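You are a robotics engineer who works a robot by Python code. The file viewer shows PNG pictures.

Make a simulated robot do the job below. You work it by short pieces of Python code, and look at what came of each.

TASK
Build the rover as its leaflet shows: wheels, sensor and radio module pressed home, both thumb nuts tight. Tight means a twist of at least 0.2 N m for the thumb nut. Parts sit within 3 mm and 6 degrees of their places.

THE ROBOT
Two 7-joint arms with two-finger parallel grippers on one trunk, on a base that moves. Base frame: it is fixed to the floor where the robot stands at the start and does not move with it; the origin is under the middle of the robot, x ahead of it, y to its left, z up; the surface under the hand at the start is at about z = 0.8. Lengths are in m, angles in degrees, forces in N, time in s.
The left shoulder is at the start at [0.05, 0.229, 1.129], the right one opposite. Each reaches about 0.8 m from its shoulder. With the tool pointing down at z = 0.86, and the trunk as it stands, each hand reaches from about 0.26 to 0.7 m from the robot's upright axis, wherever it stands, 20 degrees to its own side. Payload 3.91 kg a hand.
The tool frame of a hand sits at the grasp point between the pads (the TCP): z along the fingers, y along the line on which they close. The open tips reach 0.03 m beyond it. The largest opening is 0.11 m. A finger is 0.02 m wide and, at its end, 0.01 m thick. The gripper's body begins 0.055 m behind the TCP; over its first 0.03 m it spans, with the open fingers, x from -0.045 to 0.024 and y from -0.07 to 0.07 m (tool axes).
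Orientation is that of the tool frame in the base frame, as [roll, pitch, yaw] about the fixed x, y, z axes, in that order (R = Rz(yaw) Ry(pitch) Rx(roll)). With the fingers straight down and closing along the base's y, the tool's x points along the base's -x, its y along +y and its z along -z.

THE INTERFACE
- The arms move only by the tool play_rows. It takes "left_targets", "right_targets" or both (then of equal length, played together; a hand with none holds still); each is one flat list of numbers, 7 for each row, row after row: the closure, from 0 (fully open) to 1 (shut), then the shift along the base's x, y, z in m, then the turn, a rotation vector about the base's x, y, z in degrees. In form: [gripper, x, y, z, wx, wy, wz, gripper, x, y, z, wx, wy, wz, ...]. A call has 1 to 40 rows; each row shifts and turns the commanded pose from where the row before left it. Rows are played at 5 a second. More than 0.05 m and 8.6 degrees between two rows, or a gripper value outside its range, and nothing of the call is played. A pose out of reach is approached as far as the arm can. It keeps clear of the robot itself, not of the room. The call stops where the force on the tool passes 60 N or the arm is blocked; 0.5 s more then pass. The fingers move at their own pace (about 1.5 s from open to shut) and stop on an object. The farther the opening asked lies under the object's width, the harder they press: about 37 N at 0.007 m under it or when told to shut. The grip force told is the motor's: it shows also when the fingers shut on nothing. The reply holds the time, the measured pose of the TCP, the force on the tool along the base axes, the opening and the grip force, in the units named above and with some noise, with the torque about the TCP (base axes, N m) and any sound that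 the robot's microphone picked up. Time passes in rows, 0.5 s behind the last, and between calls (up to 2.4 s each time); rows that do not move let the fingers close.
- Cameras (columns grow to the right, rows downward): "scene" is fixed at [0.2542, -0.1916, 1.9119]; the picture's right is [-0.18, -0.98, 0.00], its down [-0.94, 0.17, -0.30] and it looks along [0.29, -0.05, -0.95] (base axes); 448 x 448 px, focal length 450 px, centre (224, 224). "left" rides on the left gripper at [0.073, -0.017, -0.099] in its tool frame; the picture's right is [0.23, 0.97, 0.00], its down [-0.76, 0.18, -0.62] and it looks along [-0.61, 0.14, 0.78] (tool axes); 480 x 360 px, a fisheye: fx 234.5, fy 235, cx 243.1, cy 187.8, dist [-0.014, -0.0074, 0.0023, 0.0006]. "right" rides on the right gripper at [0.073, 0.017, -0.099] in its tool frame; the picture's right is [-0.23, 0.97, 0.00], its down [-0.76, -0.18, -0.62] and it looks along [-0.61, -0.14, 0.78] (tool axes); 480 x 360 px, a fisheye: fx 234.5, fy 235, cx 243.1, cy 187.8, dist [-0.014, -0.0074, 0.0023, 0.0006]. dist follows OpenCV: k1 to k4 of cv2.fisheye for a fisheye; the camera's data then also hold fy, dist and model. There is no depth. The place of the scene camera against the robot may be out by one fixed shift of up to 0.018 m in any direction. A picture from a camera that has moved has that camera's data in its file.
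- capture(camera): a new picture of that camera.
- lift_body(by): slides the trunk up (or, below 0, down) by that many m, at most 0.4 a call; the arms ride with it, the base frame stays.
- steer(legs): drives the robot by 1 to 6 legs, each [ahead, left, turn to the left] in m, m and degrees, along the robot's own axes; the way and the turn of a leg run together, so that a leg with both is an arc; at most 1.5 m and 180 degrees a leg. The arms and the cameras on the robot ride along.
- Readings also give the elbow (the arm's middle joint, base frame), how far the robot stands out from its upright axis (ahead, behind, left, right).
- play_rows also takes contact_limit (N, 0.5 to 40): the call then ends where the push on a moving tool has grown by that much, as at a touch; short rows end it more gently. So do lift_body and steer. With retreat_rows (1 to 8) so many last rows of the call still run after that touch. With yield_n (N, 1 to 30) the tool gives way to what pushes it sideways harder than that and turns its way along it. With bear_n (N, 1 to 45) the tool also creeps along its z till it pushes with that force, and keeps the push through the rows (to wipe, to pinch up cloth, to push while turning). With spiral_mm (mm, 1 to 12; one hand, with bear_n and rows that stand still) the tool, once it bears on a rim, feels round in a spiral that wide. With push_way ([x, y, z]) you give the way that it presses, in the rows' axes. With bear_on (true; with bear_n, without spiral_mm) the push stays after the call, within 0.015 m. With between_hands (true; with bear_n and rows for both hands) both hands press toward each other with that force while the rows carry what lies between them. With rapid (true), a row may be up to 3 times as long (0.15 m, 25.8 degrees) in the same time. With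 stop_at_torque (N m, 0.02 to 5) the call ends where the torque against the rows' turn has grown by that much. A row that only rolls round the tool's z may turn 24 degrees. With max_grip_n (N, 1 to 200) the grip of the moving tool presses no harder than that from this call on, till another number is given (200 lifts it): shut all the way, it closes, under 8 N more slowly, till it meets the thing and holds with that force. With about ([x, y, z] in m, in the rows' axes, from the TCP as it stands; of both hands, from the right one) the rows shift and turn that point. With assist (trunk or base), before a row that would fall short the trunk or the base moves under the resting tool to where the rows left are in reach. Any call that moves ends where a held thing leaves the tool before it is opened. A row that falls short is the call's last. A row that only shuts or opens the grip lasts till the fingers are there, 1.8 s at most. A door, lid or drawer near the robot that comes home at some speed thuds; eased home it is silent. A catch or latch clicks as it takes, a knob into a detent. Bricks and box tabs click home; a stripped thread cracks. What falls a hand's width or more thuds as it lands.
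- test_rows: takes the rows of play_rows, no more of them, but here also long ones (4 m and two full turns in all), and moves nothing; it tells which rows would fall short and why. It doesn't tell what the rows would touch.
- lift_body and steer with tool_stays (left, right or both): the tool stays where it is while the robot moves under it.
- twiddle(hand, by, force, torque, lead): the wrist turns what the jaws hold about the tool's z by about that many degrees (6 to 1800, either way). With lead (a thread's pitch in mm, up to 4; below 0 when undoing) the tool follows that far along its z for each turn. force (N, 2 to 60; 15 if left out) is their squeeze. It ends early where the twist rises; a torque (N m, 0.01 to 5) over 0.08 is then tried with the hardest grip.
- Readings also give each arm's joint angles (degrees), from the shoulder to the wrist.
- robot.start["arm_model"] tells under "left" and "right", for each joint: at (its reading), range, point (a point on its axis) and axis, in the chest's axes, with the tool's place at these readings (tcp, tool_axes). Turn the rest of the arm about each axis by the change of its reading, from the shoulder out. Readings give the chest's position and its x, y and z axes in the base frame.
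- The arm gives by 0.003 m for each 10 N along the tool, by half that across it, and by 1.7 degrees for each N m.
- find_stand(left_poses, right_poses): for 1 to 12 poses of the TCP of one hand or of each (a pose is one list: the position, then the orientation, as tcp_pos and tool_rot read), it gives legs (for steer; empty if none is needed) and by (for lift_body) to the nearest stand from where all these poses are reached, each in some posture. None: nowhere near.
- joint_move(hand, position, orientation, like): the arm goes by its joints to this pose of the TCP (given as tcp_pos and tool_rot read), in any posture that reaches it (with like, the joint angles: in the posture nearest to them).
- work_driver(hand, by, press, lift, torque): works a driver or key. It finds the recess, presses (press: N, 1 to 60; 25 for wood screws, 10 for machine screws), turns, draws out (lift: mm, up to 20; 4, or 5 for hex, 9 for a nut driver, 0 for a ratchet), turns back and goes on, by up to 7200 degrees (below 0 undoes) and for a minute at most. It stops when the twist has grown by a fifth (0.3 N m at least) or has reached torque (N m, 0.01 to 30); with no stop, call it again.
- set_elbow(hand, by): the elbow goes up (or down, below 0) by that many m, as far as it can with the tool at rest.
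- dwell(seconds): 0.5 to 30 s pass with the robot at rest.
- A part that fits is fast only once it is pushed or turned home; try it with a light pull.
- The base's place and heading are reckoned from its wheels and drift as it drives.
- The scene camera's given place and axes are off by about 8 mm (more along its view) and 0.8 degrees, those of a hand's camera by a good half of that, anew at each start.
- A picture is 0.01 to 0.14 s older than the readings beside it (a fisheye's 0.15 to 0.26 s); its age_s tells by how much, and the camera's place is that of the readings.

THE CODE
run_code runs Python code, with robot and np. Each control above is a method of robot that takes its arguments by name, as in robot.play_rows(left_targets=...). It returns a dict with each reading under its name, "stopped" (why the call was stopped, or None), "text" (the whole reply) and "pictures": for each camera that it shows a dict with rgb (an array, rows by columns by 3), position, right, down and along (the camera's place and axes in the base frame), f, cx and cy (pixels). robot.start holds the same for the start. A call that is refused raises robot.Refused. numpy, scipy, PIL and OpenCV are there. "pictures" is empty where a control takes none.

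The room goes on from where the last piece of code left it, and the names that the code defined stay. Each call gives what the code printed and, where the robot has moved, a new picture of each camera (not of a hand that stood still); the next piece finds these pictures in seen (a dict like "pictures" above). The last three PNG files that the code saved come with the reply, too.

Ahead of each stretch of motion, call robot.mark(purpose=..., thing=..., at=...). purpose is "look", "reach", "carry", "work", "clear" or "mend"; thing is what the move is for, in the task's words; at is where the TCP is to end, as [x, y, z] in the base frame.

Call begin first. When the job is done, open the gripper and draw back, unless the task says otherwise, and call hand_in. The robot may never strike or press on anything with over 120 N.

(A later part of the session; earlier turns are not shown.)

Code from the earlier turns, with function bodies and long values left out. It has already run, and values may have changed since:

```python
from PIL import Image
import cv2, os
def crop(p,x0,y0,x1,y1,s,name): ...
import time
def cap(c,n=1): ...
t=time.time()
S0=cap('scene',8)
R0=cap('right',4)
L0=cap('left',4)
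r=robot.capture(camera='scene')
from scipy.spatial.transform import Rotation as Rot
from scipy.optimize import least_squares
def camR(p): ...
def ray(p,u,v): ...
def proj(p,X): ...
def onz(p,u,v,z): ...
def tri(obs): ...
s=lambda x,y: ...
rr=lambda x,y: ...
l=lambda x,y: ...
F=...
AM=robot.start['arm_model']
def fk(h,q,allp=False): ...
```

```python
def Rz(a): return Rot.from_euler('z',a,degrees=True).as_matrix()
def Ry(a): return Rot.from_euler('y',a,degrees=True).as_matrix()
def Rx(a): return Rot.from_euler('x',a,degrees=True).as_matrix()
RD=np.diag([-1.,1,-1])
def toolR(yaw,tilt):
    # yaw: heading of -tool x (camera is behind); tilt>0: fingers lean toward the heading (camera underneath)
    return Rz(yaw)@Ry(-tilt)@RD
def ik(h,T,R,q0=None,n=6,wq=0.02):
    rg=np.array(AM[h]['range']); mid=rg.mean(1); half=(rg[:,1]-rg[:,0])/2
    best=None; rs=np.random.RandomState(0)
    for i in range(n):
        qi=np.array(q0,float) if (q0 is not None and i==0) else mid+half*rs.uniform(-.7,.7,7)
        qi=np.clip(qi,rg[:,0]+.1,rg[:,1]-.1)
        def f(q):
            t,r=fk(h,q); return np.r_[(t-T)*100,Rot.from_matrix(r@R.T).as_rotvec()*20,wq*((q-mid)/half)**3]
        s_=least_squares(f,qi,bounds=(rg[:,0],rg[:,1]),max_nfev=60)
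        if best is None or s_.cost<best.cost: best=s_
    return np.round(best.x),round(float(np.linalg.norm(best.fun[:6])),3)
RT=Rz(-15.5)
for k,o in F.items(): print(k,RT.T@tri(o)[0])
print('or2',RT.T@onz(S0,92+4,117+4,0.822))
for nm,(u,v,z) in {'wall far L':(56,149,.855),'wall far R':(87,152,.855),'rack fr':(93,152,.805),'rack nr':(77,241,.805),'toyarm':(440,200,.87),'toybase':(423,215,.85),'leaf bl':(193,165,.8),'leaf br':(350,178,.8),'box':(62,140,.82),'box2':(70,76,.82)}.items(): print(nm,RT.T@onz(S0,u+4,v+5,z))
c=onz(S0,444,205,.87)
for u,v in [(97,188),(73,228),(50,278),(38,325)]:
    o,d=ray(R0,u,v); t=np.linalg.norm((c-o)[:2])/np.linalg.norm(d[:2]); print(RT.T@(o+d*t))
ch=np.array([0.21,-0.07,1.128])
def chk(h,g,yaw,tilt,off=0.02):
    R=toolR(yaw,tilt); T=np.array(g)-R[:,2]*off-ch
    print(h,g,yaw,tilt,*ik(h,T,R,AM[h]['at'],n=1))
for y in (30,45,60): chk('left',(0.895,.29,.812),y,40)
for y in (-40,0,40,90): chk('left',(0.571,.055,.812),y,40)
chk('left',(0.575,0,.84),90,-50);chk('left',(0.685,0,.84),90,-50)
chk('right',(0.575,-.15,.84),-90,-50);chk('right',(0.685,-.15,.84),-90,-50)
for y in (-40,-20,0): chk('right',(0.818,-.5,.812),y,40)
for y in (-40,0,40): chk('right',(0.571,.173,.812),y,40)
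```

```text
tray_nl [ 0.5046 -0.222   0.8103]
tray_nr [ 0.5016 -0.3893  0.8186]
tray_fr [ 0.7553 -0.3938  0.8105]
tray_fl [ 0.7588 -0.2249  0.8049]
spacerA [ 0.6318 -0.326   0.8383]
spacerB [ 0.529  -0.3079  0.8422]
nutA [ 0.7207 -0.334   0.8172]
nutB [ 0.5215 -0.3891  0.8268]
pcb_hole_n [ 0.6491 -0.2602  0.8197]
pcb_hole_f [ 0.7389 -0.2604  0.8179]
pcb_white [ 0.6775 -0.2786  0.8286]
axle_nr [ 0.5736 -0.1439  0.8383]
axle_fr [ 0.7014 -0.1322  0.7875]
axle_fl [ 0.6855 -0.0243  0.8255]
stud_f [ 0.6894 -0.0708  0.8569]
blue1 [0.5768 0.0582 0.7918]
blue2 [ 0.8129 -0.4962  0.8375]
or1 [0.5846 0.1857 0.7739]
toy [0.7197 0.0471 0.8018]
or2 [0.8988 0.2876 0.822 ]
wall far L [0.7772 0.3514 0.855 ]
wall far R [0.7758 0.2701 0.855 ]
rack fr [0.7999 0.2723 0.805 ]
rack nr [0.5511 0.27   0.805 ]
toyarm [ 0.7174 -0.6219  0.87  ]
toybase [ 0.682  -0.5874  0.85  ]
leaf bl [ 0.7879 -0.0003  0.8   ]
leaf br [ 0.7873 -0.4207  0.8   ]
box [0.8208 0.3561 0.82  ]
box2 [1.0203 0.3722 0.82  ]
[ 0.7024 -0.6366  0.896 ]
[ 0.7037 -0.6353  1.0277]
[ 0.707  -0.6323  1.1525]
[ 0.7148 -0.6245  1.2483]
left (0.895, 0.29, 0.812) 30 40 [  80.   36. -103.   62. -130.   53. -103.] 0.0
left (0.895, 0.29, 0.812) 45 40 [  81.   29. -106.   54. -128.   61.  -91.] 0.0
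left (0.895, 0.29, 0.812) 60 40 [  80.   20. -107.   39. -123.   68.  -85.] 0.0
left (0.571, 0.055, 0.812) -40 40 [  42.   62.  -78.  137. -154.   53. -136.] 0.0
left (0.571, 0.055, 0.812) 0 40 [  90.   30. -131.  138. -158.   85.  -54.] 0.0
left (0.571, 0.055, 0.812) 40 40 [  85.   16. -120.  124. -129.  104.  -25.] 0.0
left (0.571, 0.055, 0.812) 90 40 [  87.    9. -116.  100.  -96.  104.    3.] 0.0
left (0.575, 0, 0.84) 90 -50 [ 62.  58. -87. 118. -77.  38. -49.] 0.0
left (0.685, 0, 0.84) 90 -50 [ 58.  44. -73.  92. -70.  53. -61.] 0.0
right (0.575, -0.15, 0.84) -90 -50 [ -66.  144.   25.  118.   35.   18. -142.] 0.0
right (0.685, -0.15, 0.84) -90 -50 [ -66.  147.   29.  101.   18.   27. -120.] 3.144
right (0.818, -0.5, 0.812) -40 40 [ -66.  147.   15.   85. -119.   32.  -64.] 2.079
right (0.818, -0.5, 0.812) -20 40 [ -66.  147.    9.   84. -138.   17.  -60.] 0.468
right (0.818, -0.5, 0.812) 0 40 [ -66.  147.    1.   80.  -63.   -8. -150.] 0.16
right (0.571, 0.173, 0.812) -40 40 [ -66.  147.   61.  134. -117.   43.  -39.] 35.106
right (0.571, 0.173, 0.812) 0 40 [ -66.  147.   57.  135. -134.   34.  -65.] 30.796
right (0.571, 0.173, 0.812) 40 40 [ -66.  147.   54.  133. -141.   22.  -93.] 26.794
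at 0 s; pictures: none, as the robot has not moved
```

```python
QN={'left':[60,45,-75,95,-70,60,-60],'right':[60,45,75,95,70,60,60]}
def chk(h,g,yaw,tilt,off=0.02,n=3):
    R=toolR(yaw,tilt); T=np.array(g)-R[:,2]*off-ch
    q,e=ik(h,T,R,QN[h],n=n)
    print(h,g,yaw,tilt,q,e,'elbow',fk(h,q,True)[2][3]+ch)
chk('right',(0.575,-.15,.84),-90,-50);chk('right',(0.685,-.15,.84),-90,-50)
for y in (-40,-20,0): chk('right',(0.818,-.5,.812),y,40)
for y in (-40,0,40): chk('right',(0.571,.173,.812),y,40)
for y in (-180,-90,0,90):
    chk('right',(0.63,-.08,.86),y,0,n=1); chk('right',(0.63,-.33,.82),y,0,n=1);chk('left',(0.63,-.08,.86),y,0,n=1); chk('left',(0.63,-.33,.82),y,0,n=1)
```

```text
right (0.575, -0.15, 0.84) -90 -50 [ 33.  53. -52. 118. -88.  55. -48.] 0.0 elbow [ 0.3787 -0.5371  0.9677]
right (0.685, -0.15, 0.84) -90 -50 [ 62.  46. -78.  92. -66.  51. -63.] 0.0 elbow [ 0.4644 -0.5084  1.0239]
right (0.818, -0.5, 0.812) -40 40 [ 47.  47. -51.  80.  25. -73.  69.] 0.0 elbow [ 0.4315 -0.5151  0.9852]
right (0.818, -0.5, 0.812) -20 40 [ 30.  40. -19.  83.  24. -67.  32.] 0.0 elbow [ 0.3971 -0.4933  0.9282]
right (0.818, -0.5, 0.812) 0 40 [ 34.  52. -31.  80.  50. -53.  13.] 0.0 elbow [ 0.3854 -0.5369  0.9726]
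right (0.571, 0.173, 0.812) -40 40 [  55.  -23.  -90.   76.   24. -105.  126.] 8.873 elbow [ 0.4873 -0.1595  0.9688]
right (0.571, 0.173, 0.812) 0 40 [ 49. -23. -90.  78.   9. -96.  92.] 2.51 elbow [ 0.4694 -0.1595  0.9459]
right (0.571, 0.173, 0.812) 40 40 [ 62. -13. -97.  89.  26. -73.  70.] 0.001 elbow [ 0.5216 -0.21    0.9861]
right (0.63, -0.08, 0.86) -180 0 [ 86.  17. -96.  97. -95.  84.  81.] 0.001 elbow [ 0.5613 -0.3707  1.1048]
right (0.63, -0.33, 0.82) -180 0 [170.  64. 147. 129. 129. -11. 172.] 16.99 elbow [ 0.2984 -0.5824  1.2492]
left (0.63, -0.08, 0.86) -180 0 [  92.   13. -102.   94.  -89.   78.   82.] 0.0 elbow [0.5665 0.2097 1.1346]
left (0.63, -0.33, 0.82) -180 0 [  74.  -23.  -90.   54. -106.   77.   77.] 4.684 elbow [0.5268 0.0194 1.0515]
right (0.63, -0.08, 0.86) -90 0 [113. -23. 147. 110.  99.  77. 172.] 22.508 elbow [ 0.5331 -0.1879  1.2257]
right (0.63, -0.33, 0.82) -90 0 [117. -23. 147. 118. 101.  45. 172.] 5.646 elbow [ 0.5257 -0.1879  1.2445]
left (0.63, -0.08, 0.86) -90 0 [ 102.   10. -114.  102.  -90.   66. -172.] 3.701 elbow [0.5634 0.1948 1.1842]
left (0.63, -0.33, 0.82) -90 0 [  84.  -23. -103.   63. -100.   69. -172.] 6.708 elbow [0.5358 0.0199 1.0945]
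right (0.63, -0.08, 0.86) 0 0 [ 93. -23. 147.  31.  51.  94. 172.] 16.36 elbow [ 0.5501 -0.1879  1.1264]
right (0.63, -0.33, 0.82) 0 0 [117. -23. 147. 106.  72.  47. 118.] 2.328 elbow [ 0.5257 -0.1879  1.2445]
left (0.63, -0.08, 0.86) 0 0 [  90.   13. -101.   94.  -91.   79.  -99.] 0.0 elbow [0.5665 0.2096 1.1242]
left (0.63, -0.33, 0.82) 0 0 [  74.  -23.  -90.   54. -106.   77. -103.] 4.69 elbow [0.5268 0.0194 1.0515]
right (0.63, -0.08, 0.86) 90 0 [ 81. -23. 147.   2.  38. 106. 113.] 13.868 elbow [ 0.5434 -0.1879  1.0661]
right (0.63, -0.33, 0.82) 90 0 [117. -23. 147. 106.  72.  47.  28.] 2.33 elbow [ 0.5257 -0.1879  1.2445]
left (0.63, -0.08, 0.86) 90 0 [ 87.  13. -97.  94. -94.  83.  -9.] 0.0 elbow [0.566  0.2094 1.1096]
left (0.63, -0.33, 0.82) 90 0 [  74.  -23.  -90.   54. -106.   77.  -13.] 4.681 elbow [0.5268 0.0194 1.0515]
at 0 s; pictures: none, as the robot has not moved
```

```python
QN['right']=[60,45,-75,95,-70,60,-100]
for y in (-50,-40,-20,0): chk('right',(0.818,-.5,.812),y,40,n=1)
for y in (0,40,60): chk('right',(0.571,.173,.812),y,40,n=1)
for y in (-180,-90,0,90):
    chk('right',(0.63,-.08,.86),y,0,n=1); chk('right',(0.63,-.33,.82),y,0,n=1)
for y in (0,-15,-30): chk('right',(0.58,-.35,1.05),y,10,n=1)
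```

```text
right (0.818, -0.5, 0.812) -50 40 [  80.   48. -103.   76. -135.   67.  -83.] 0.0 elbow [ 0.4777 -0.5164  1.085 ]
right (0.818, -0.5, 0.812) -40 40 [  80.   52. -104.   80. -137.   60.  -91.] 0.0 elbow [ 0.4621 -0.5313  1.0874]
right (0.818, -0.5, 0.812) -20 40 [  80.   59. -104.   83. -134.   44. -110.] 0.0 elbow [ 0.4327 -0.5547  1.0926]
right (0.818, -0.5, 0.812) 0 40 [  75.   63.  -97.   80. -115.   32. -147.] 0.0 elbow [ 0.4123 -0.5662  1.0846]
right (0.571, 0.173, 0.812) 0 40 [  54.  -23.  -94.   79. -164.   95.  -84.] 2.573 elbow [ 0.4837 -0.1596  0.9637]
right (0.571, 0.173, 0.812) 40 40 [  73.  -15. -106.   89. -147.   67. -100.] 0.0 elbow [ 0.54   -0.2002  1.0366]
right (0.571, 0.173, 0.812) 60 40 [  74.   -9. -104.   91. -140.   52. -123.] 0.0 elbow [ 0.55   -0.2314  1.0397]
right (0.63, -0.08, 0.86) -180 0 [  92.   16. -102.   97.  -90.   78.   81.] 0.0 elbow [ 0.5633 -0.3657  1.1344]
right (0.63, -0.33, 0.82) -180 0 [  78.   58.  -94.  110. -101.   79.   53.] 0.0 elbow [ 0.4369 -0.5513  1.0889]
right (0.63, -0.08, 0.86) -90 0 [  92.   16. -103.   97.  -90.   78.   -9.] 0.0 elbow [ 0.5633 -0.3658  1.134 ]
right (0.63, -0.33, 0.82) -90 0 [  78.   58.  -94.  110. -101.   79.  -37.] 0.0 elbow [ 0.4369 -0.5513  1.0889]
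right (0.63, -0.08, 0.86) 0 0 [  91.   16. -101.   97.  -91.   79.  -99.] 0.0 elbow [ 0.5634 -0.3656  1.1294]
right (0.63, -0.33, 0.82) 0 0 [  80.   58.  -96.  110. -100.   78. -127.] 0.0 elbow [ 0.438  -0.5514  1.0944]
right (0.63, -0.08, 0.86) 90 0 [ 104.   12. -117.  105.  -90.   64. -172.] 3.816 elbow [ 0.56   -0.3461  1.1934]
right (0.63, -0.33, 0.82) 90 0 [ 115.   40. -147.  123. -114.   50. -172.] 7.21 elbow [ 0.4886 -0.4899  1.2161]
right (0.58, -0.35, 1.05) 0 10 [ 113.   70.  -88.  125.  -78.   99. -124.] 0.0 elbow [ 0.3746 -0.5835  1.1773]
right (0.58, -0.35, 1.05) -15 10 [ 112.   69.  -87.  125.  -79.  101. -108.] 0.001 elbow [ 0.3799 -0.5812  1.1775]
right (0.58, -0.35, 1.05) -30 10 [120.  67. -96. 125. -78. 100. -92.] 0.0 elbow [ 0.3818 -0.5766  1.1958]
at 0 s; pictures: none, as the robot has not moved
```

```python
ST=dict(robot.start)
def upd(r,show=True):
    for k,v in r.items():
        if k!='pictures': ST[k]=v
    if show: print(r['text'])
    return r
def pose(h): return np.array(ST[h+'_tcp_pos'],float),Rot.from_euler('xyz',ST[h+'_tool_rot'],degrees=True).as_matrix()
def rpy(R): return Rot.from_matrix(R).as_euler('xyz',degrees=True).tolist()
L0['tool']=pose('left'); R0['tool']=pose('right')
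robot.mark(purpose='reach',thing='wheels',at=[0.38,-0.28,1.07])
r=upd(robot.joint_move(hand='right',position=[0.38,-0.28,1.07],orientation=rpy(toolR(-15,10)),like=[110,65,-87,122,-79,100,-108]))
if not r['stopped']:
    robot.mark(purpose='reach',thing='wheels',at=[0.51,-0.257,1.125])
    r=upd(robot.steer(legs=[[0.197,-0.098,-15.9]]))
```

```text
time: 4.4
left_tcp_pos: [0.3501, -0.0414, 1.1248]
left_tool_rot: [-180.0, 0.0, -180.0]
left_wrist_force: [0.2, -0.4, -0.9]
left_torque: [0.0, 0.0, 0.02]
left_opening: 0.1103
left_grasp_force: 0.0
left_joint angles: [108.9, 7.0, -75.8, 94.1, -69.4, 104.3, -87.9]
left_elbow: [0.3427, 0.2505, 1.2351]
right_tcp_pos: [0.3796, -0.2792, 1.0699]
right_tool_rot: [179.9, 10.1, 164.8]
right_wrist_force: [-0.2, 0.4, -0.4]
right_torque: [-0.01, 0.02, 0.02]
right_opening: 0.11
right_grasp_force: 0.1
right_joint angles: [107.4, 67.2, -83.3, 122.8, -81.4, 102.1, -108.6]
right_elbow: [0.1814, -0.5089, 1.1734]
trunk travel left (down, up): [-0.349, 0.154]
robot x, y, heading: [0.0009, 0.0018, 0.4]
stands out: [0.417, 0.295, 0.303, 0.57]
chest position: [0.001, 0.0001, 1.1278]
chest axes: [[1.0, 0.0, 0.0], [0.0, 1.0, 0.0], [0.0, 0.0, 1.0]]
time: 6.3
left_tcp_pos: [0.5041, -0.2592, 1.1242]
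left_tool_rot: [180.0, 0.0, 164.0]
left_wrist_force: [0.7, 0.5, -0.3]
left_torque: [-0.06, -0.03, 0.04]
left_opening: 0.1103
left_grasp_force: 0.1
left_joint angles: [108.9, 7.0, -75.8, 94.1, -69.4, 104.2, -87.9]
left_elbow: [0.5758, 0.0235, 1.2336]
right_tcp_pos: [0.4694, -0.494, 1.0689]
right_tool_rot: [179.9, 10.0, 148.8]
right_wrist_force: [0.7, 0.9, -0.4]
right_torque: [0.0, 0.0, 0.0]
right_opening: 0.11
right_grasp_force: 0.0
right_joint angles: [107.4, 67.2, -83.2, 122.8, -81.3, 102.1, -108.6]
right_elbow: [0.2138, -0.6584, 1.1726]
trunk travel left (down, up): [-0.349, 0.154]
robot x, y, heading: [0.1821, -0.1224, -15.6]
stands out: [0.417, 0.295, 0.303, 0.57]
chest position: [0.1778, -0.1215, 1.1284]
chest axes: [[0.9617, -0.2739, -0.0002], [0.2739, 0.9617, 0.0002], [0.0001, -0.0003, 1.0]]
at 6 s; pictures: scene, right, left
```

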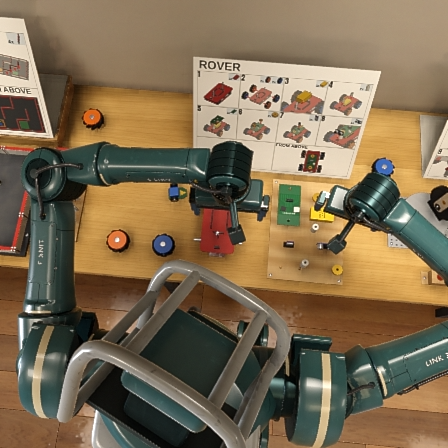

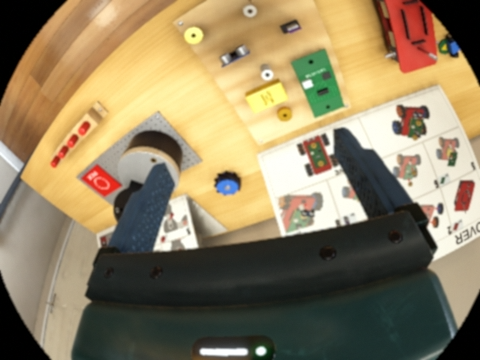

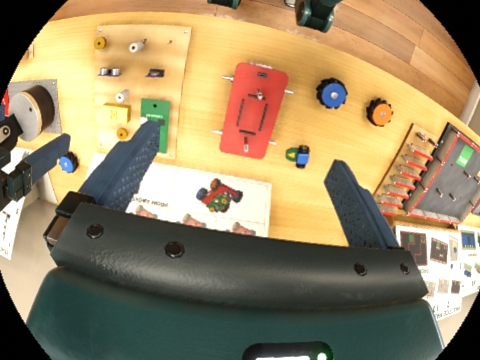

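```python
from PIL import ImageDraw, ImageFont
try: FONT=ImageFont.load_default(size=14)
except Exception: FONT=ImageFont.load_default()
def poseW(h):
    t,R=pose(h); return RT.T@t,RT.T@R
MNT={}
for h,p in (('left',L0),('right',R0)):
    t,R=p['tool']; MNT[h]=(R.T@(p['position']-t),R.T@camR(p)); print(h,MNT[h])
CAL={'left':np.zeros(6),'right':np.zeros(6),'scene':np.zeros(6)}
V={}
def setcal(p,c=None,d=None):
    c=CAL[p['cam']] if c is None else c
    d=p.get('dv',np.zeros(6)) if d is None else d
    R=p['R0']@Rot.from_rotvec(c[3:]+d[3:]).as_matrix(); p['position']=p['p0']+p['R0']@(c[:3]+d[:3])
    p['right'],p['down'],p['along']=R.T; return p
def camR(p): 
    return np.array([p['right'],p['down'],p['along']],float).T
def snap(c,name,n=4):
    acc=0;ps=[];Rs=[]
    for i in range(n):
        p=robot.capture(camera=c)['pictures'][c]; acc=acc+np.asarray(p['rgb']).astype(float)
        ps.append(p['position']); Rs.append(camR(p))
    p=dict(p); p['rgb']=acc/n; p['cam']=c
    U,_,Vt=np.linalg.svd(np.mean(Rs,0)); p['R0']=RT.T@U@Vt; p['p0']=RT.T@np.mean(ps,0); p['sd']=np.std(ps,0)
    if c!='scene': p['tool']=poseW(c)
    V[name]=setcal(p); return p
def sample(p,X,interp=cv2.INTER_CUBIC):
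    uv=proj(p,X).astype(np.float32)
    return np.clip(cv2.remap(p['rgb'].astype(np.float32),uv[...,0],uv[...,1],interp),0,255)
def ortho(p,u,v,z,hu,hv=None,N=700,step=None,marks=(),gamma=1):
    hv=hv or hu; s_=N/(2*max(hu,hv)); H=int(2*hu*s_); W=int(2*hv*s_)
    vv,uu=np.meshgrid(v+hv-(np.arange(W)+.5)/s_,u+hu-(np.arange(H)+.5)/s_)
    a=sample(p,np.stack([uu,vv,uu*0+z],-1)); a=255*(a/255)**gamma
    im=Image.fromarray(a.astype(np.uint8)); d=ImageDraw.Draw(im)
    step=step or (0.01 if max(hu,hv)<0.08 else 0.02)
    us=np.arange(np.ceil((u-hu)/step),(u+hu)/step)*step; vs=np.arange(np.ceil((v-hv)/step),(v+hv)/step)*step
    for a in us:
        y=(u+hu-a)*s_; d.line([0,y,8,y],fill='cyan'); d.text((10,y-8),'%d'%round(a*1000),fill='blue',font=FONT)
        for b in vs:
            x=(v+hv-b)*s_; d.line([x-2,y,x+2,y],fill='cyan'); d.line([x,y-2,x,y+2],fill='cyan')
    for b in vs:
        x=(v+hv-b)*s_; d.line([x,0,x,8],fill='cyan'); d.text((x-12,8),'%d'%round(b*1000),fill='blue',font=FONT)
    for m in marks:
        m=np.array(m); o=p['position']; q=o+(m-o)*(z-o[2])/(m[2]-o[2]); x=(v+hv-q[1])*s_; y=(u+hu-q[0])*s_
        d.ellipse([x-1.5,y-1.5,x+1.5,y+1.5],fill='lime')
    return im
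def side(ims,name):
    W=sum(i.width for i in ims); H=max(i.height for i in ims); o=Image.new('RGB',(W,H)); x=0
    for i in ims: o.paste(i,(x,0)); x+=i.width
    o.save(name)
snap('left','L1'); snap('right','R1'); snap('scene','S1')
print(V['L1']['sd'],poseW('left'),poseW('right'))
ortho(V['L1'],0.64,0.02,0.83,0.14,0.21,N=1400).save('a.png')
side([ortho(V[k],0.63,-0.31,0.82,0.15,0.11,N=1000) for k in ('L1','R1')],'b.png')
```

```text
left (array([ 0.0737, -0.0191, -0.0982]), array([[ 0.2278, -0.7613, -0.607 ],
       [ 0.9737,  0.1783,  0.1418],
       [ 0.0003, -0.6234,  0.7819]]))
right (array([ 0.0733,  0.0166, -0.099 ]), array([[-0.2295, -0.7614, -0.6063],
       [ 0.9733, -0.1784, -0.1443],
       [ 0.0017, -0.6232,  0.782 ]]))
[0. 0. 0.] (array([ 0.555 , -0.1151,  1.1242]), array([[-1.    ,  0.0087,  0.    ],
       [ 0.0087,  1.    ,  0.    ],
       [-0.    ,  0.    , -1.    ]])) (array([ 0.5843, -0.3506,  1.0689]), array([[-0.9481,  0.2703,  0.1676],
       [ 0.2665,  0.9628, -0.0453],
       [-0.1736,  0.0017, -0.9848]]))
at 6 s; pictures: a.png, b.png
```

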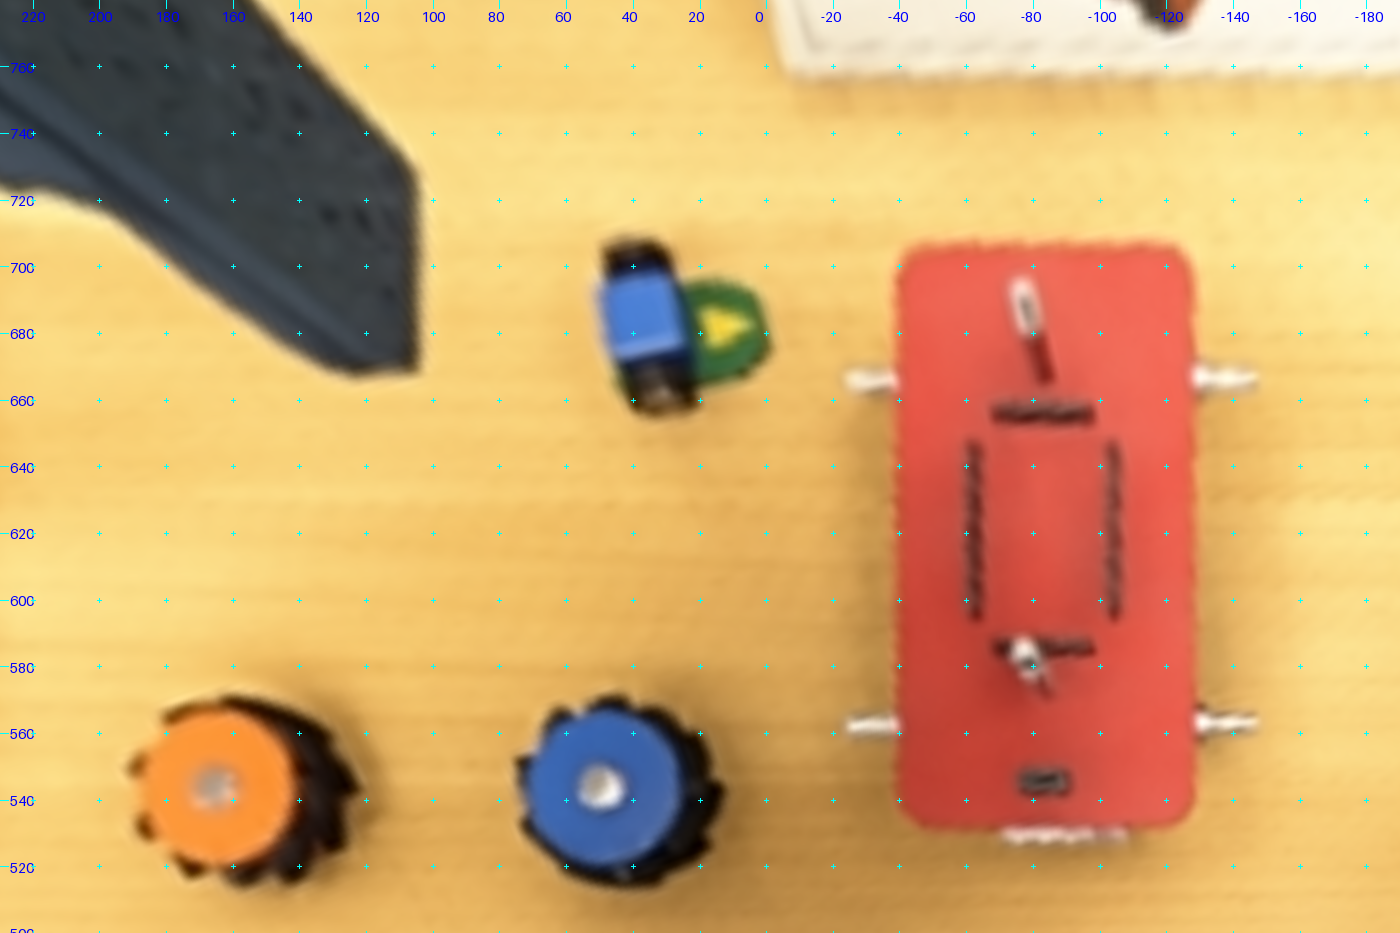

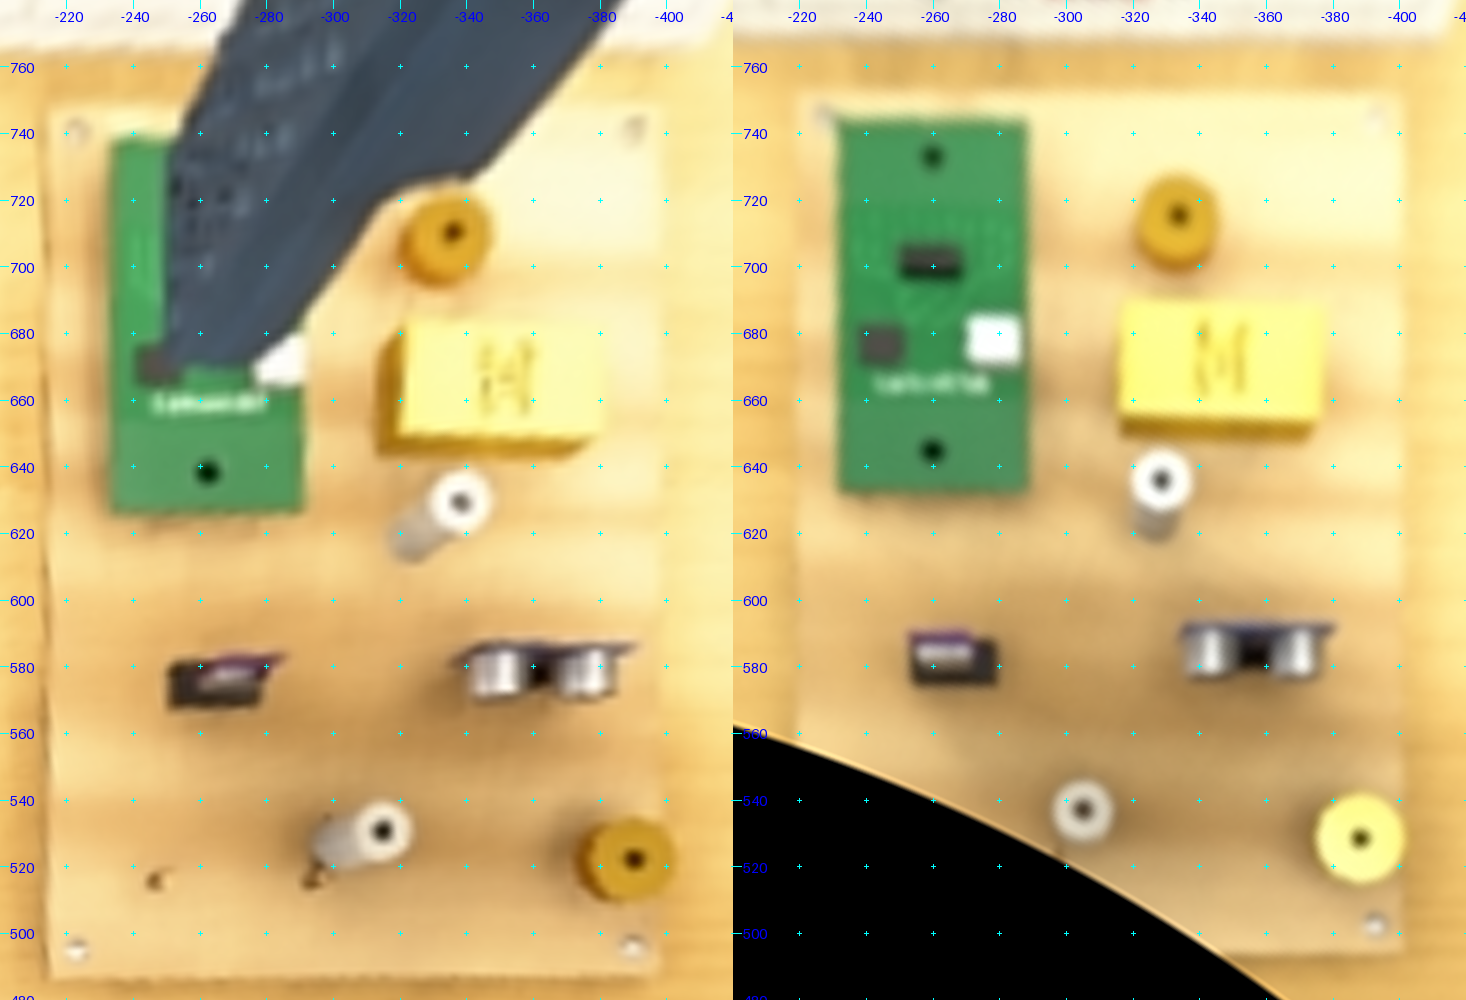

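```python
from scipy.spatial.transform import Slerp
from scipy.ndimage import gaussian_filter1d
G={'left':0.0,'right':0.0}
def gw(w): return float(np.clip(1-w/0.11,0,1))
def path(h,wps,v=0.03,w=7.5,start=None,n=None,smooth=0.06):
    t0,R0_=start or poseW(h)
    Ps=np.array([t0]+[np.array(p,float) for p,_ in wps]); Rs=[R0_]
    for _,R in wps: Rs.append(Rs[-1] if R is None else R)
    Rs=Rot.from_matrix(np.array(Rs))
    d=np.array([max(np.linalg.norm(Ps[i+1]-Ps[i])/v,np.degrees((Rs[i+1]*Rs[i].inv()).magnitude())/w,1e-3) for i in range(len(wps))])
    k=np.r_[0,np.cumsum(d)]; M=400; ss=np.linspace(0,k[-1],M)
    Pd=np.stack([np.interp(ss,k,Ps[:,j]) for j in range(3)],1); Q=Slerp(k,Rs)(ss).as_quat()
    for i in range(1,M):
        if Q[i]@Q[i-1]<0: Q[i]=-Q[i]
    A=np.c_[Pd,Q]
    if len(wps)>1:
        sg=min(smooth*M,0.6*M/k[-1]); E=np.r_[2*A[0]-A[:0:-1],A,2*A[-1]-A[-2::-1]]
        A=gaussian_filter1d(E,sg,axis=0)[M-1:2*M-1]
    n=n or int(np.ceil(k[-1]+2))
    vel=np.minimum(1,np.minimum(np.arange(n)+.7,np.arange(n)[::-1]+.7)/2.4); tt=np.r_[0,np.cumsum(vel)]/vel.sum()*k[-1]
    B=np.stack([np.interp(tt,ss,A[:,j]) for j in range(7)],1); Rr=Rot.from_quat(B[:,3:])
    dp=np.diff(B[:,:3],axis=0)@RT.T; dr=np.degrees((Rr[1:]*Rr[:-1].inv()).as_rotvec())@RT.T
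    return np.c_[np.full(n,G[h]),dp,dr]
def brief(r,hs=('left','right')):
    print('t',r.get('time'),'stopped:',r.get('stopped'))
    known=('time','left_','right_','trunk travel','robot x','stands out','chest ')
    for ln in r['text'].split('\n'):
        if not ln.startswith(known) or 'mean' in ln: print('  >',ln)
    for h in hs:
        t,R=poseW(h); e=Rot.from_matrix(R@RD).as_euler('ZYX',degrees=True)*[1,-1,1]
        print(' ',h,t,'yaw/tilt/roll',e.round(1),'F',(RT.T@ST[h+'_wrist_force']).round(1),'T',(RT.T@ST[h+'_torque']).round(2),'open',ST[h+'_opening'],ST[h+'_grasp_force'],'q',ST[h+'_joint angles'],'cz',ST['chest position'][2])
def play(rows,**kw):
    r=upd(robot.play_rows(**{h+'_targets':np.asarray(a,float).ravel().tolist() for h,a in rows.items()},**kw),False)
    for h,a in rows.items(): G[h]=float(np.asarray(a)[-1][0])
    brief(r,list(rows)); return r
def go(h,wps,g=None,v=0.03,w=7.5,n=None,**kw):
    rows=path(h,wps,v,w,n=n)
    if g is not None: rows[:,0]=g
    return play({h:rows},**kw)
def test(h,wps):
    print(robot.test_rows(**{h+'_targets':path(h,wps).ravel().tolist()})['text'])
def mark(purpose,thing,at): robot.mark(purpose=purpose,thing=thing,at=(RT@np.array(at,float)).round(4).tolist())
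def mount(k):
    p=V[k]; t,R=p['tool']; return R.T@(p['p0']-t),np.degrees(Rot.from_matrix((R@MNT[p['cam']][1]).T@p['R0']).as_rotvec())
mark('reach','blue wheel',(0.53,0.05,0.83))
go('left',[((0.565,-0.02,0.99),toolR(0,8))],g=gw(0.085))
snap('left','L2')
for k in ('L1','R1','L2'): print(mount(k))
ortho(V['L2'],0.64,0.02,0.83,0.14,0.21,N=1400).save('a.png')
```

```text
t 8.5 stopped: None
  > left joints allow a turn about the tool's z of: [80.0, -260.0]
  left [ 0.5662 -0.0185  0.9906] yaw/tilt/roll [-0.   7.9  0.2] F [-0.4 -0.2  1. ] T [-0.02  0.    0.01] open 0.0851 0.2 q [99.8, 27.3, -89.9, 120.5, -88.1, 90.1, -86.4] cz 1.1288
(array([ 0.0744, -0.0156, -0.0985]), array([ 0.19  ,  0.0736, -0.0346]))
(array([ 0.0736,  0.0159, -0.1005]), array([-0.0622,  0.0757, -0.0493]))
(array([ 0.0748, -0.0187, -0.0986]), array([ 0.0465, -0.0976,  0.0193]))
at 9 s; pictures: scene, left, a.png
```

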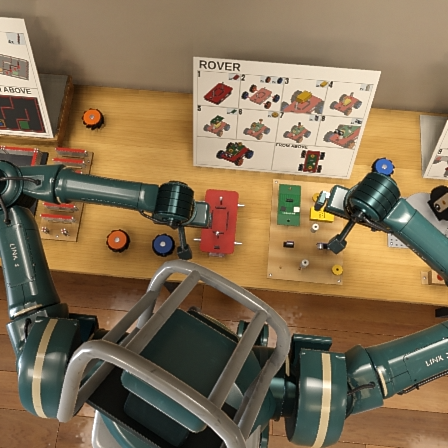

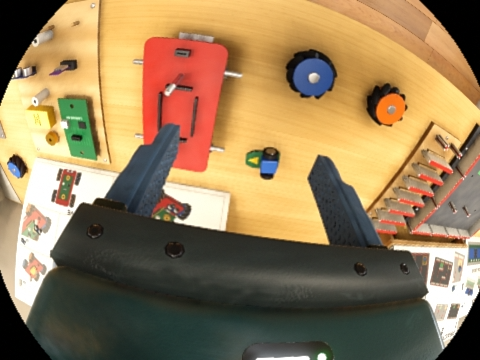

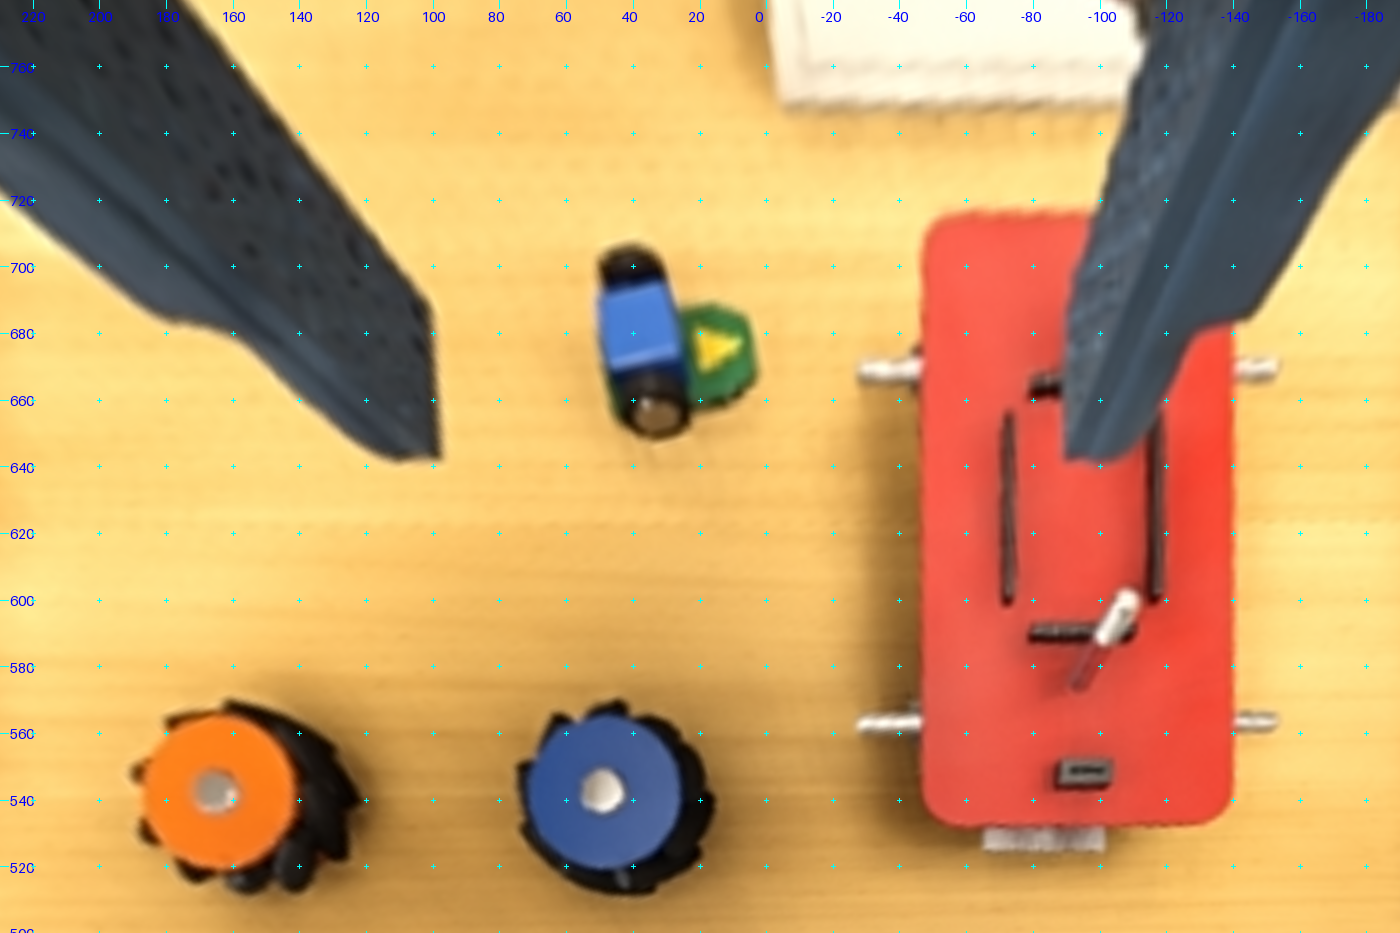

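```python
print({k:v for k,v in seen['left'].items() if k!='rgb'})
print(RT@V['L2']['p0'])
r=robot.capture(camera='left'); print(r.keys(),r['pictures']['left']['position'],r['pictures']['left']['age_s'])
r=upd(robot.dwell(seconds=0.5),False); brief(r)
snap('left','L2b'); snap('right','R1b'); print(mount('L2b'),mount('R1b'),V['L2b']['p0'],V['L2']['p0'],V['R1']['p0'],V['R1b']['p0'])
print(cv2.phaseCorrelate(V['L2']['rgb'][20:120,130:400].mean(2),V['L2b']['rgb'][20:120,130:400].mean(2)))
```

```text
{'position': array([ 0.4512, -0.164 ,  1.0779]), 'right': array([ 0.0438,  0.9986, -0.0292]), 'down': array([ 0.6917, -0.0093,  0.7221]), 'along': array([ 0.7209, -0.0518, -0.6911]), 'f': 234.5, 'cx': 243.1, 'cy': 187.8, 'fy': 235.0, 'dist': array([-0.014 , -0.0074,  0.0023,  0.0006]), 'model': 'fisheye', 'age_s': 0.205}
[ 0.4512 -0.164   1.0779]
dict_keys(['stopped', 'text', 'taken', 'pictures']) [ 0.4512 -0.164   1.0779] 0.205
t 9.0 stopped: None
  > left_mean force: [-0.01, -0.07, -0.32]
  > right_mean force: [-0.01, 0.1, -0.2]
  left [ 0.566  -0.0185  0.9905] yaw/tilt/roll [-0.   7.9  0.3] F [-0.8  0.4 -0.1] T [0.01 0.   0.01] open 0.0851 0.1 q [99.8, 27.3, -89.9, 120.5, -88.0, 90.2, -86.4] cz 1.1288
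  right [ 0.5847 -0.3506  1.0691] yaw/tilt/roll [-15.7  10.1   0.1] F [-0.6  0.8  0.8] T [-0.01 -0.02  0.02] open 0.11 0.1 q [107.3, 67.2, -83.3, 122.8, -81.4, 102.0, -108.6] cz 1.1288
(array([ 0.0746, -0.0186, -0.0987]), array([ 0.0964, -0.1584, -0.0064])) (array([ 0.0736,  0.0159, -0.1006]), array([ 0.0164,  0.0522, -0.0701])) [ 0.4785 -0.0376  1.0779] [ 0.4786 -0.0375  1.0779] [ 0.502  -0.3111  1.1551] [ 0.5022 -0.3111  1.1553]
((-0.17123388338765722, 0.2698904955955541), 1.0233288338191797)
at 9 s; pictures: scene
```

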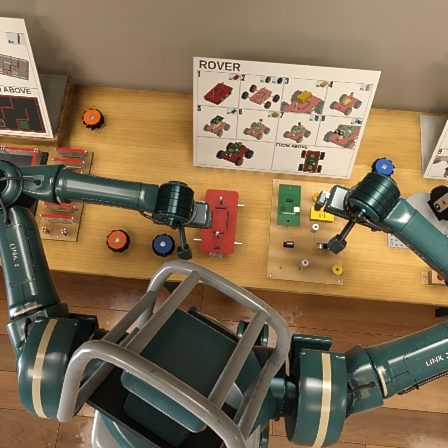

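```python
print(ST['chest position'],ST['chest axes'],ST['robot x, y, heading'])
CH=RT.T@np.array([0.1795,-0.1218,1.1286]); RC=RT.T@Rz(-15.9)
def fkW(h,q=None,cz=None):
    t,R=fk(h,ST[h+'_joint angles'] if q is None else q); c=CH.copy()
    if cz is not None: c[2]=cz
    return c+RC@t,RC@R
def eul(R): return (Rot.from_matrix(R@RD).as_euler('ZYX',degrees=True)*[1,-1,1]).round(2)
MN={'left':(np.array([0.0734,-0.0170,-0.0988]),MNT['left'][1]),'right':(np.array([0.0734,0.0170,-0.0988]),MNT['right'][1])}
def camtool(p):
    m,Rm=MN[p['cam']]; R=p['R0']@Rm.T; return p['p0']-R@m,R
for k,q in (('L1',[108.9, 7.0, -75.8, 94.1, -69.4, 104.2, -87.9]),('L2b',None),('R1b',None)):
    h=V[k]['cam']
    for nm,(t,R) in (('fk',fkW(h,q)),('read',V[k]['tool']),('cam',camtool(V[k]))): print(k,nm,t,eul(R))
```

```text
[0.1781, -0.1216, 1.1288] [[0.9617, -0.2742, 0.0], [0.2742, 0.9617, 0.0], [0.0, 0.0, 1.0]] [0.1825, -0.1227, -15.6]
L1 fk [ 0.555  -0.1141  1.1245] [-0.38 -0.05 -0.08]
L1 read [ 0.555  -0.1151  1.1242] [-0.5 -0.   0. ]
L1 cam [ 0.5537 -0.1136  1.1237] [-0.43 -0.19 -0.01]
L2b fk [ 0.5654 -0.0184  0.9899] [0.   7.87 0.16]
L2b read [ 0.566  -0.0185  0.9905] [-0.   7.9  0.3]
L2b cam [ 0.5648 -0.0204  0.9901] [-0.09  7.83  0.17]
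R1b fk [ 0.5839 -0.3521  1.0689] [-15.66  10.01   0.07]
R1b read [ 0.5847 -0.3506  1.0691] [-15.7  10.1   0.1]
R1b cam [ 0.5839 -0.3514  1.0709] [-15.61  10.08   0.09]
at 9 s; pictures: none, as the robot has not moved
```

```python
def fuse(h,q=None,rd=None,cam=None):
    cz=ST['chest position'][2]
    L=[(0.65,fkW(h,q,cz if abs(cz-CH[2])>0.003 else None)),(0.22,rd or poseRead(h))]
    if cam is not None: L.append((0.13,cam))
    w=np.array([a for a,_ in L]); t=sum(a*b[0] for a,b in L)/w.sum()
    return t,Rot.from_matrix(np.array([b[1] for _,b in L])).mean().as_matrix()
def poseRead(h):
    t,R=pose(h); return RT.T@t,RT.T@R
def poseW(h): return fuse(h)
def refuse(p,q=None,rd=None):
    h=p['cam']; p['camt']=camtool(p); p['rd']=rd or poseRead(h); p['fk']=fkW(h,q); t,R=fuse(h,q,p['rd'],p['camt']); p['tool']=(t,R)
    p['p0']=t+R@MN[h][0]; p['R0']=R@MN[h][1]; return setcal(p)
_snap=snap
def snap(c,name,n=4):
    p=_snap(c,name,n)
    if c!='scene': refuse(p); p['open']=ST[c+'_opening']
    return p
refuse(V['L1'],[108.9, 7.0, -75.8, 94.1, -69.4, 104.2, -87.9],V['L1']['tool']); V['L1']['open']=0.1103
V['L2']=refuse(V.pop('L2b')); V['L2']['open']=0.0851
V['R1']=refuse(V.pop('R1b')); V['R1']['open']=0.11
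def zoom(p,u,v,hw,N=480,marks=(),gamma=1,lines=(),px=()):
    s_=N/(2*hw); xx,yy=np.meshgrid(u-hw+(np.arange(N)+.5)/s_,v-hw+(np.arange(N)+.5)/s_)
    a=np.clip(cv2.remap(p['rgb'].astype(np.float32),xx.astype(np.float32),yy.astype(np.float32),cv2.INTER_CUBIC),0,255)
    im=Image.fromarray((255*(a/255)**gamma).astype(np.uint8)); d=ImageDraw.Draw(im); st=5 if hw<=25 else (10 if hw<=60 else 20)
    f=lambda q:((q[0]-u+hw)*s_,(q[1]-v+hw)*s_)
    for a in np.arange(np.ceil((u-hw)/st),(u+hw)/st)*st: x=(a-u+hw)*s_; d.line([x,0,x,8],fill='cyan'); d.text((x-10,8),'%d'%a,fill='cyan',font=FONT)
    for a in np.arange(np.ceil((v-hw)/st),(v+hw)/st)*st: y=(a-v+hw)*s_; d.line([0,y,8,y],fill='cyan'); d.text((10,y-8),'%d'%a,fill='cyan',font=FONT)
    for L in lines: d.line([f(q) for q in proj(p,np.array(L))],fill='lime')
    for m in marks: x,y=f(proj(p,m)); d.ellipse([x-2,y-2,x+2,y+2],fill='lime')
    for m in px: x,y=f(m); d.ellipse([x-1.5,y-1.5,x+1.5,y+1.5],fill='magenta')
    return im
def grid(ims,name,c=3):
    w=max(i.width for i in ims); h=max(i.height for i in ims); c=min(c,len(ims)); o=Image.new('RGB',(w*c,h*((len(ims)+c-1)//c)))
    for j,i in enumerate(ims): o.paste(i,(j%c*w,j//c*h))
    o.save(name)
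def tp(p,x): t,R=p['tool']; return t+np.array(x)@R.T
ims=[]
for sg in (-1,1):
  for k in ('L1','L2','R1'):
    p=V[k]; y=sg*p['open']/2; c=proj(p,tp(p,(0,y,0.022)))
    ims.append(zoom(p,*c,25,marks=[tp(p,(x,y,z)) for x in (-.01,.01) for z in (0,.03)],gamma=.7))
grid(ims,'a.png')
```

```text
at 9 s; pictures: a.png
```

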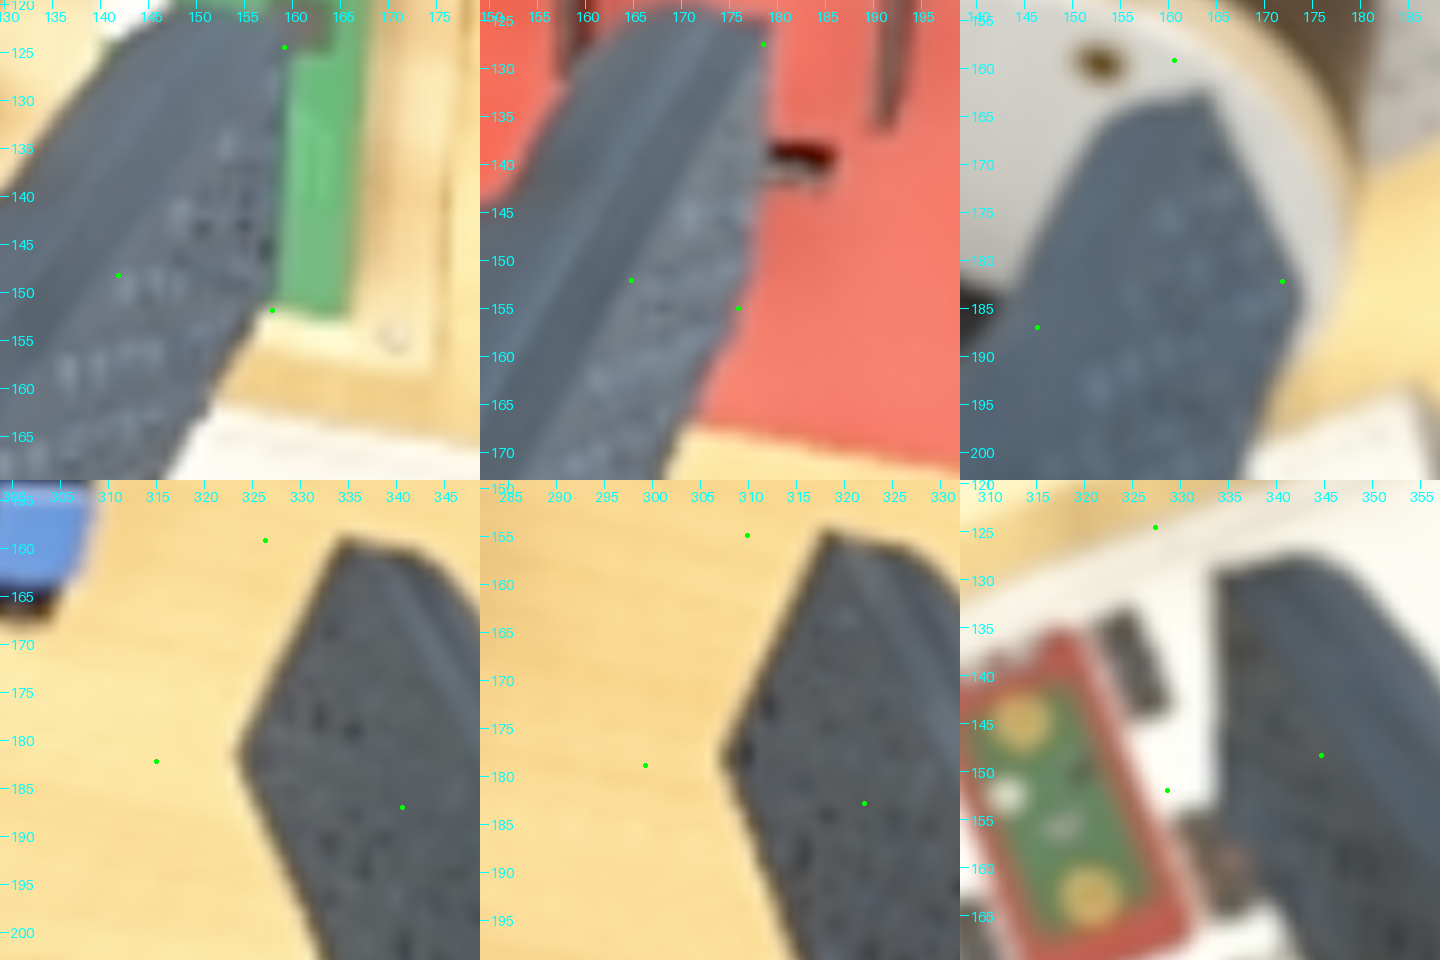

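```python
FT={'L1':{(1,-1):(159.7,122.2),(-1,-1):(157.5,149.5),(1,1):(334.2,158.6),(-1,1):(323.0,181.6)},
'L2':{(1,-1):(179.6,125.3),(-1,-1):(176.7,154.2),(1,1):(317.7,154.1),(-1,1):(306.9,178.3)},
'R1':{(1,-1):(164.2,162.0),(-1,-1):(174.6,183.9),(1,1):(333.2,129.0),(-1,1):(333.7,155.5)}}
wp=[((0.525,0.05,0.895),toolR(0,36))]
test('left',wp)
go('left',wp)
snap('left','L3'); print(V['L3']['fk'][0],V['L3']['rd'][0],V['L3']['camt'][0])
def show(k,name='a.png',box=(0,0,480,260),s=3,rot=True):
    im=Image.fromarray(V[k]['rgb'].astype(np.uint8)).crop(box); im=im.resize((im.width*s,im.height*s),Image.LANCZOS)
    (im.rotate(180) if rot else im).save(name)
show('L3')
```

```text
left hand would fall short: row 5, 6, 7 (row 5: joint 4 at its end (1 is at the shoulder); short by 0.004 m and 1.0 degrees; the last pose is in reach with the trunk moved by 0.05 m; with assist the robot looks for a place from which the rows are in reach)
t 10.5 stopped: None
  > left hand out of reach, approached as far as the arm can: row 5 (row 5: joint 4 at its end (1 is at the shoulder); short by 0.005 m and 1.0 degrees)
  > left joints allow a turn about the tool's z of: [140.0, -260.0]
  left [0.534  0.034  0.9167] yaw/tilt/roll [-0.  29.5 -0.3] F [-0.3 -0.6  0. ] T [-0.03 -0.01  0.04] open 0.0851 0.0 q [94.7, 34.4, -106.8, 144.0, -126.7, 89.5, -66.8] cz 1.1285
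[0.5341 0.034  0.9165] [0.534  0.034  0.9172] [0.5349 0.0335 0.9169]
at 10 s; pictures: scene, left, a.png
```

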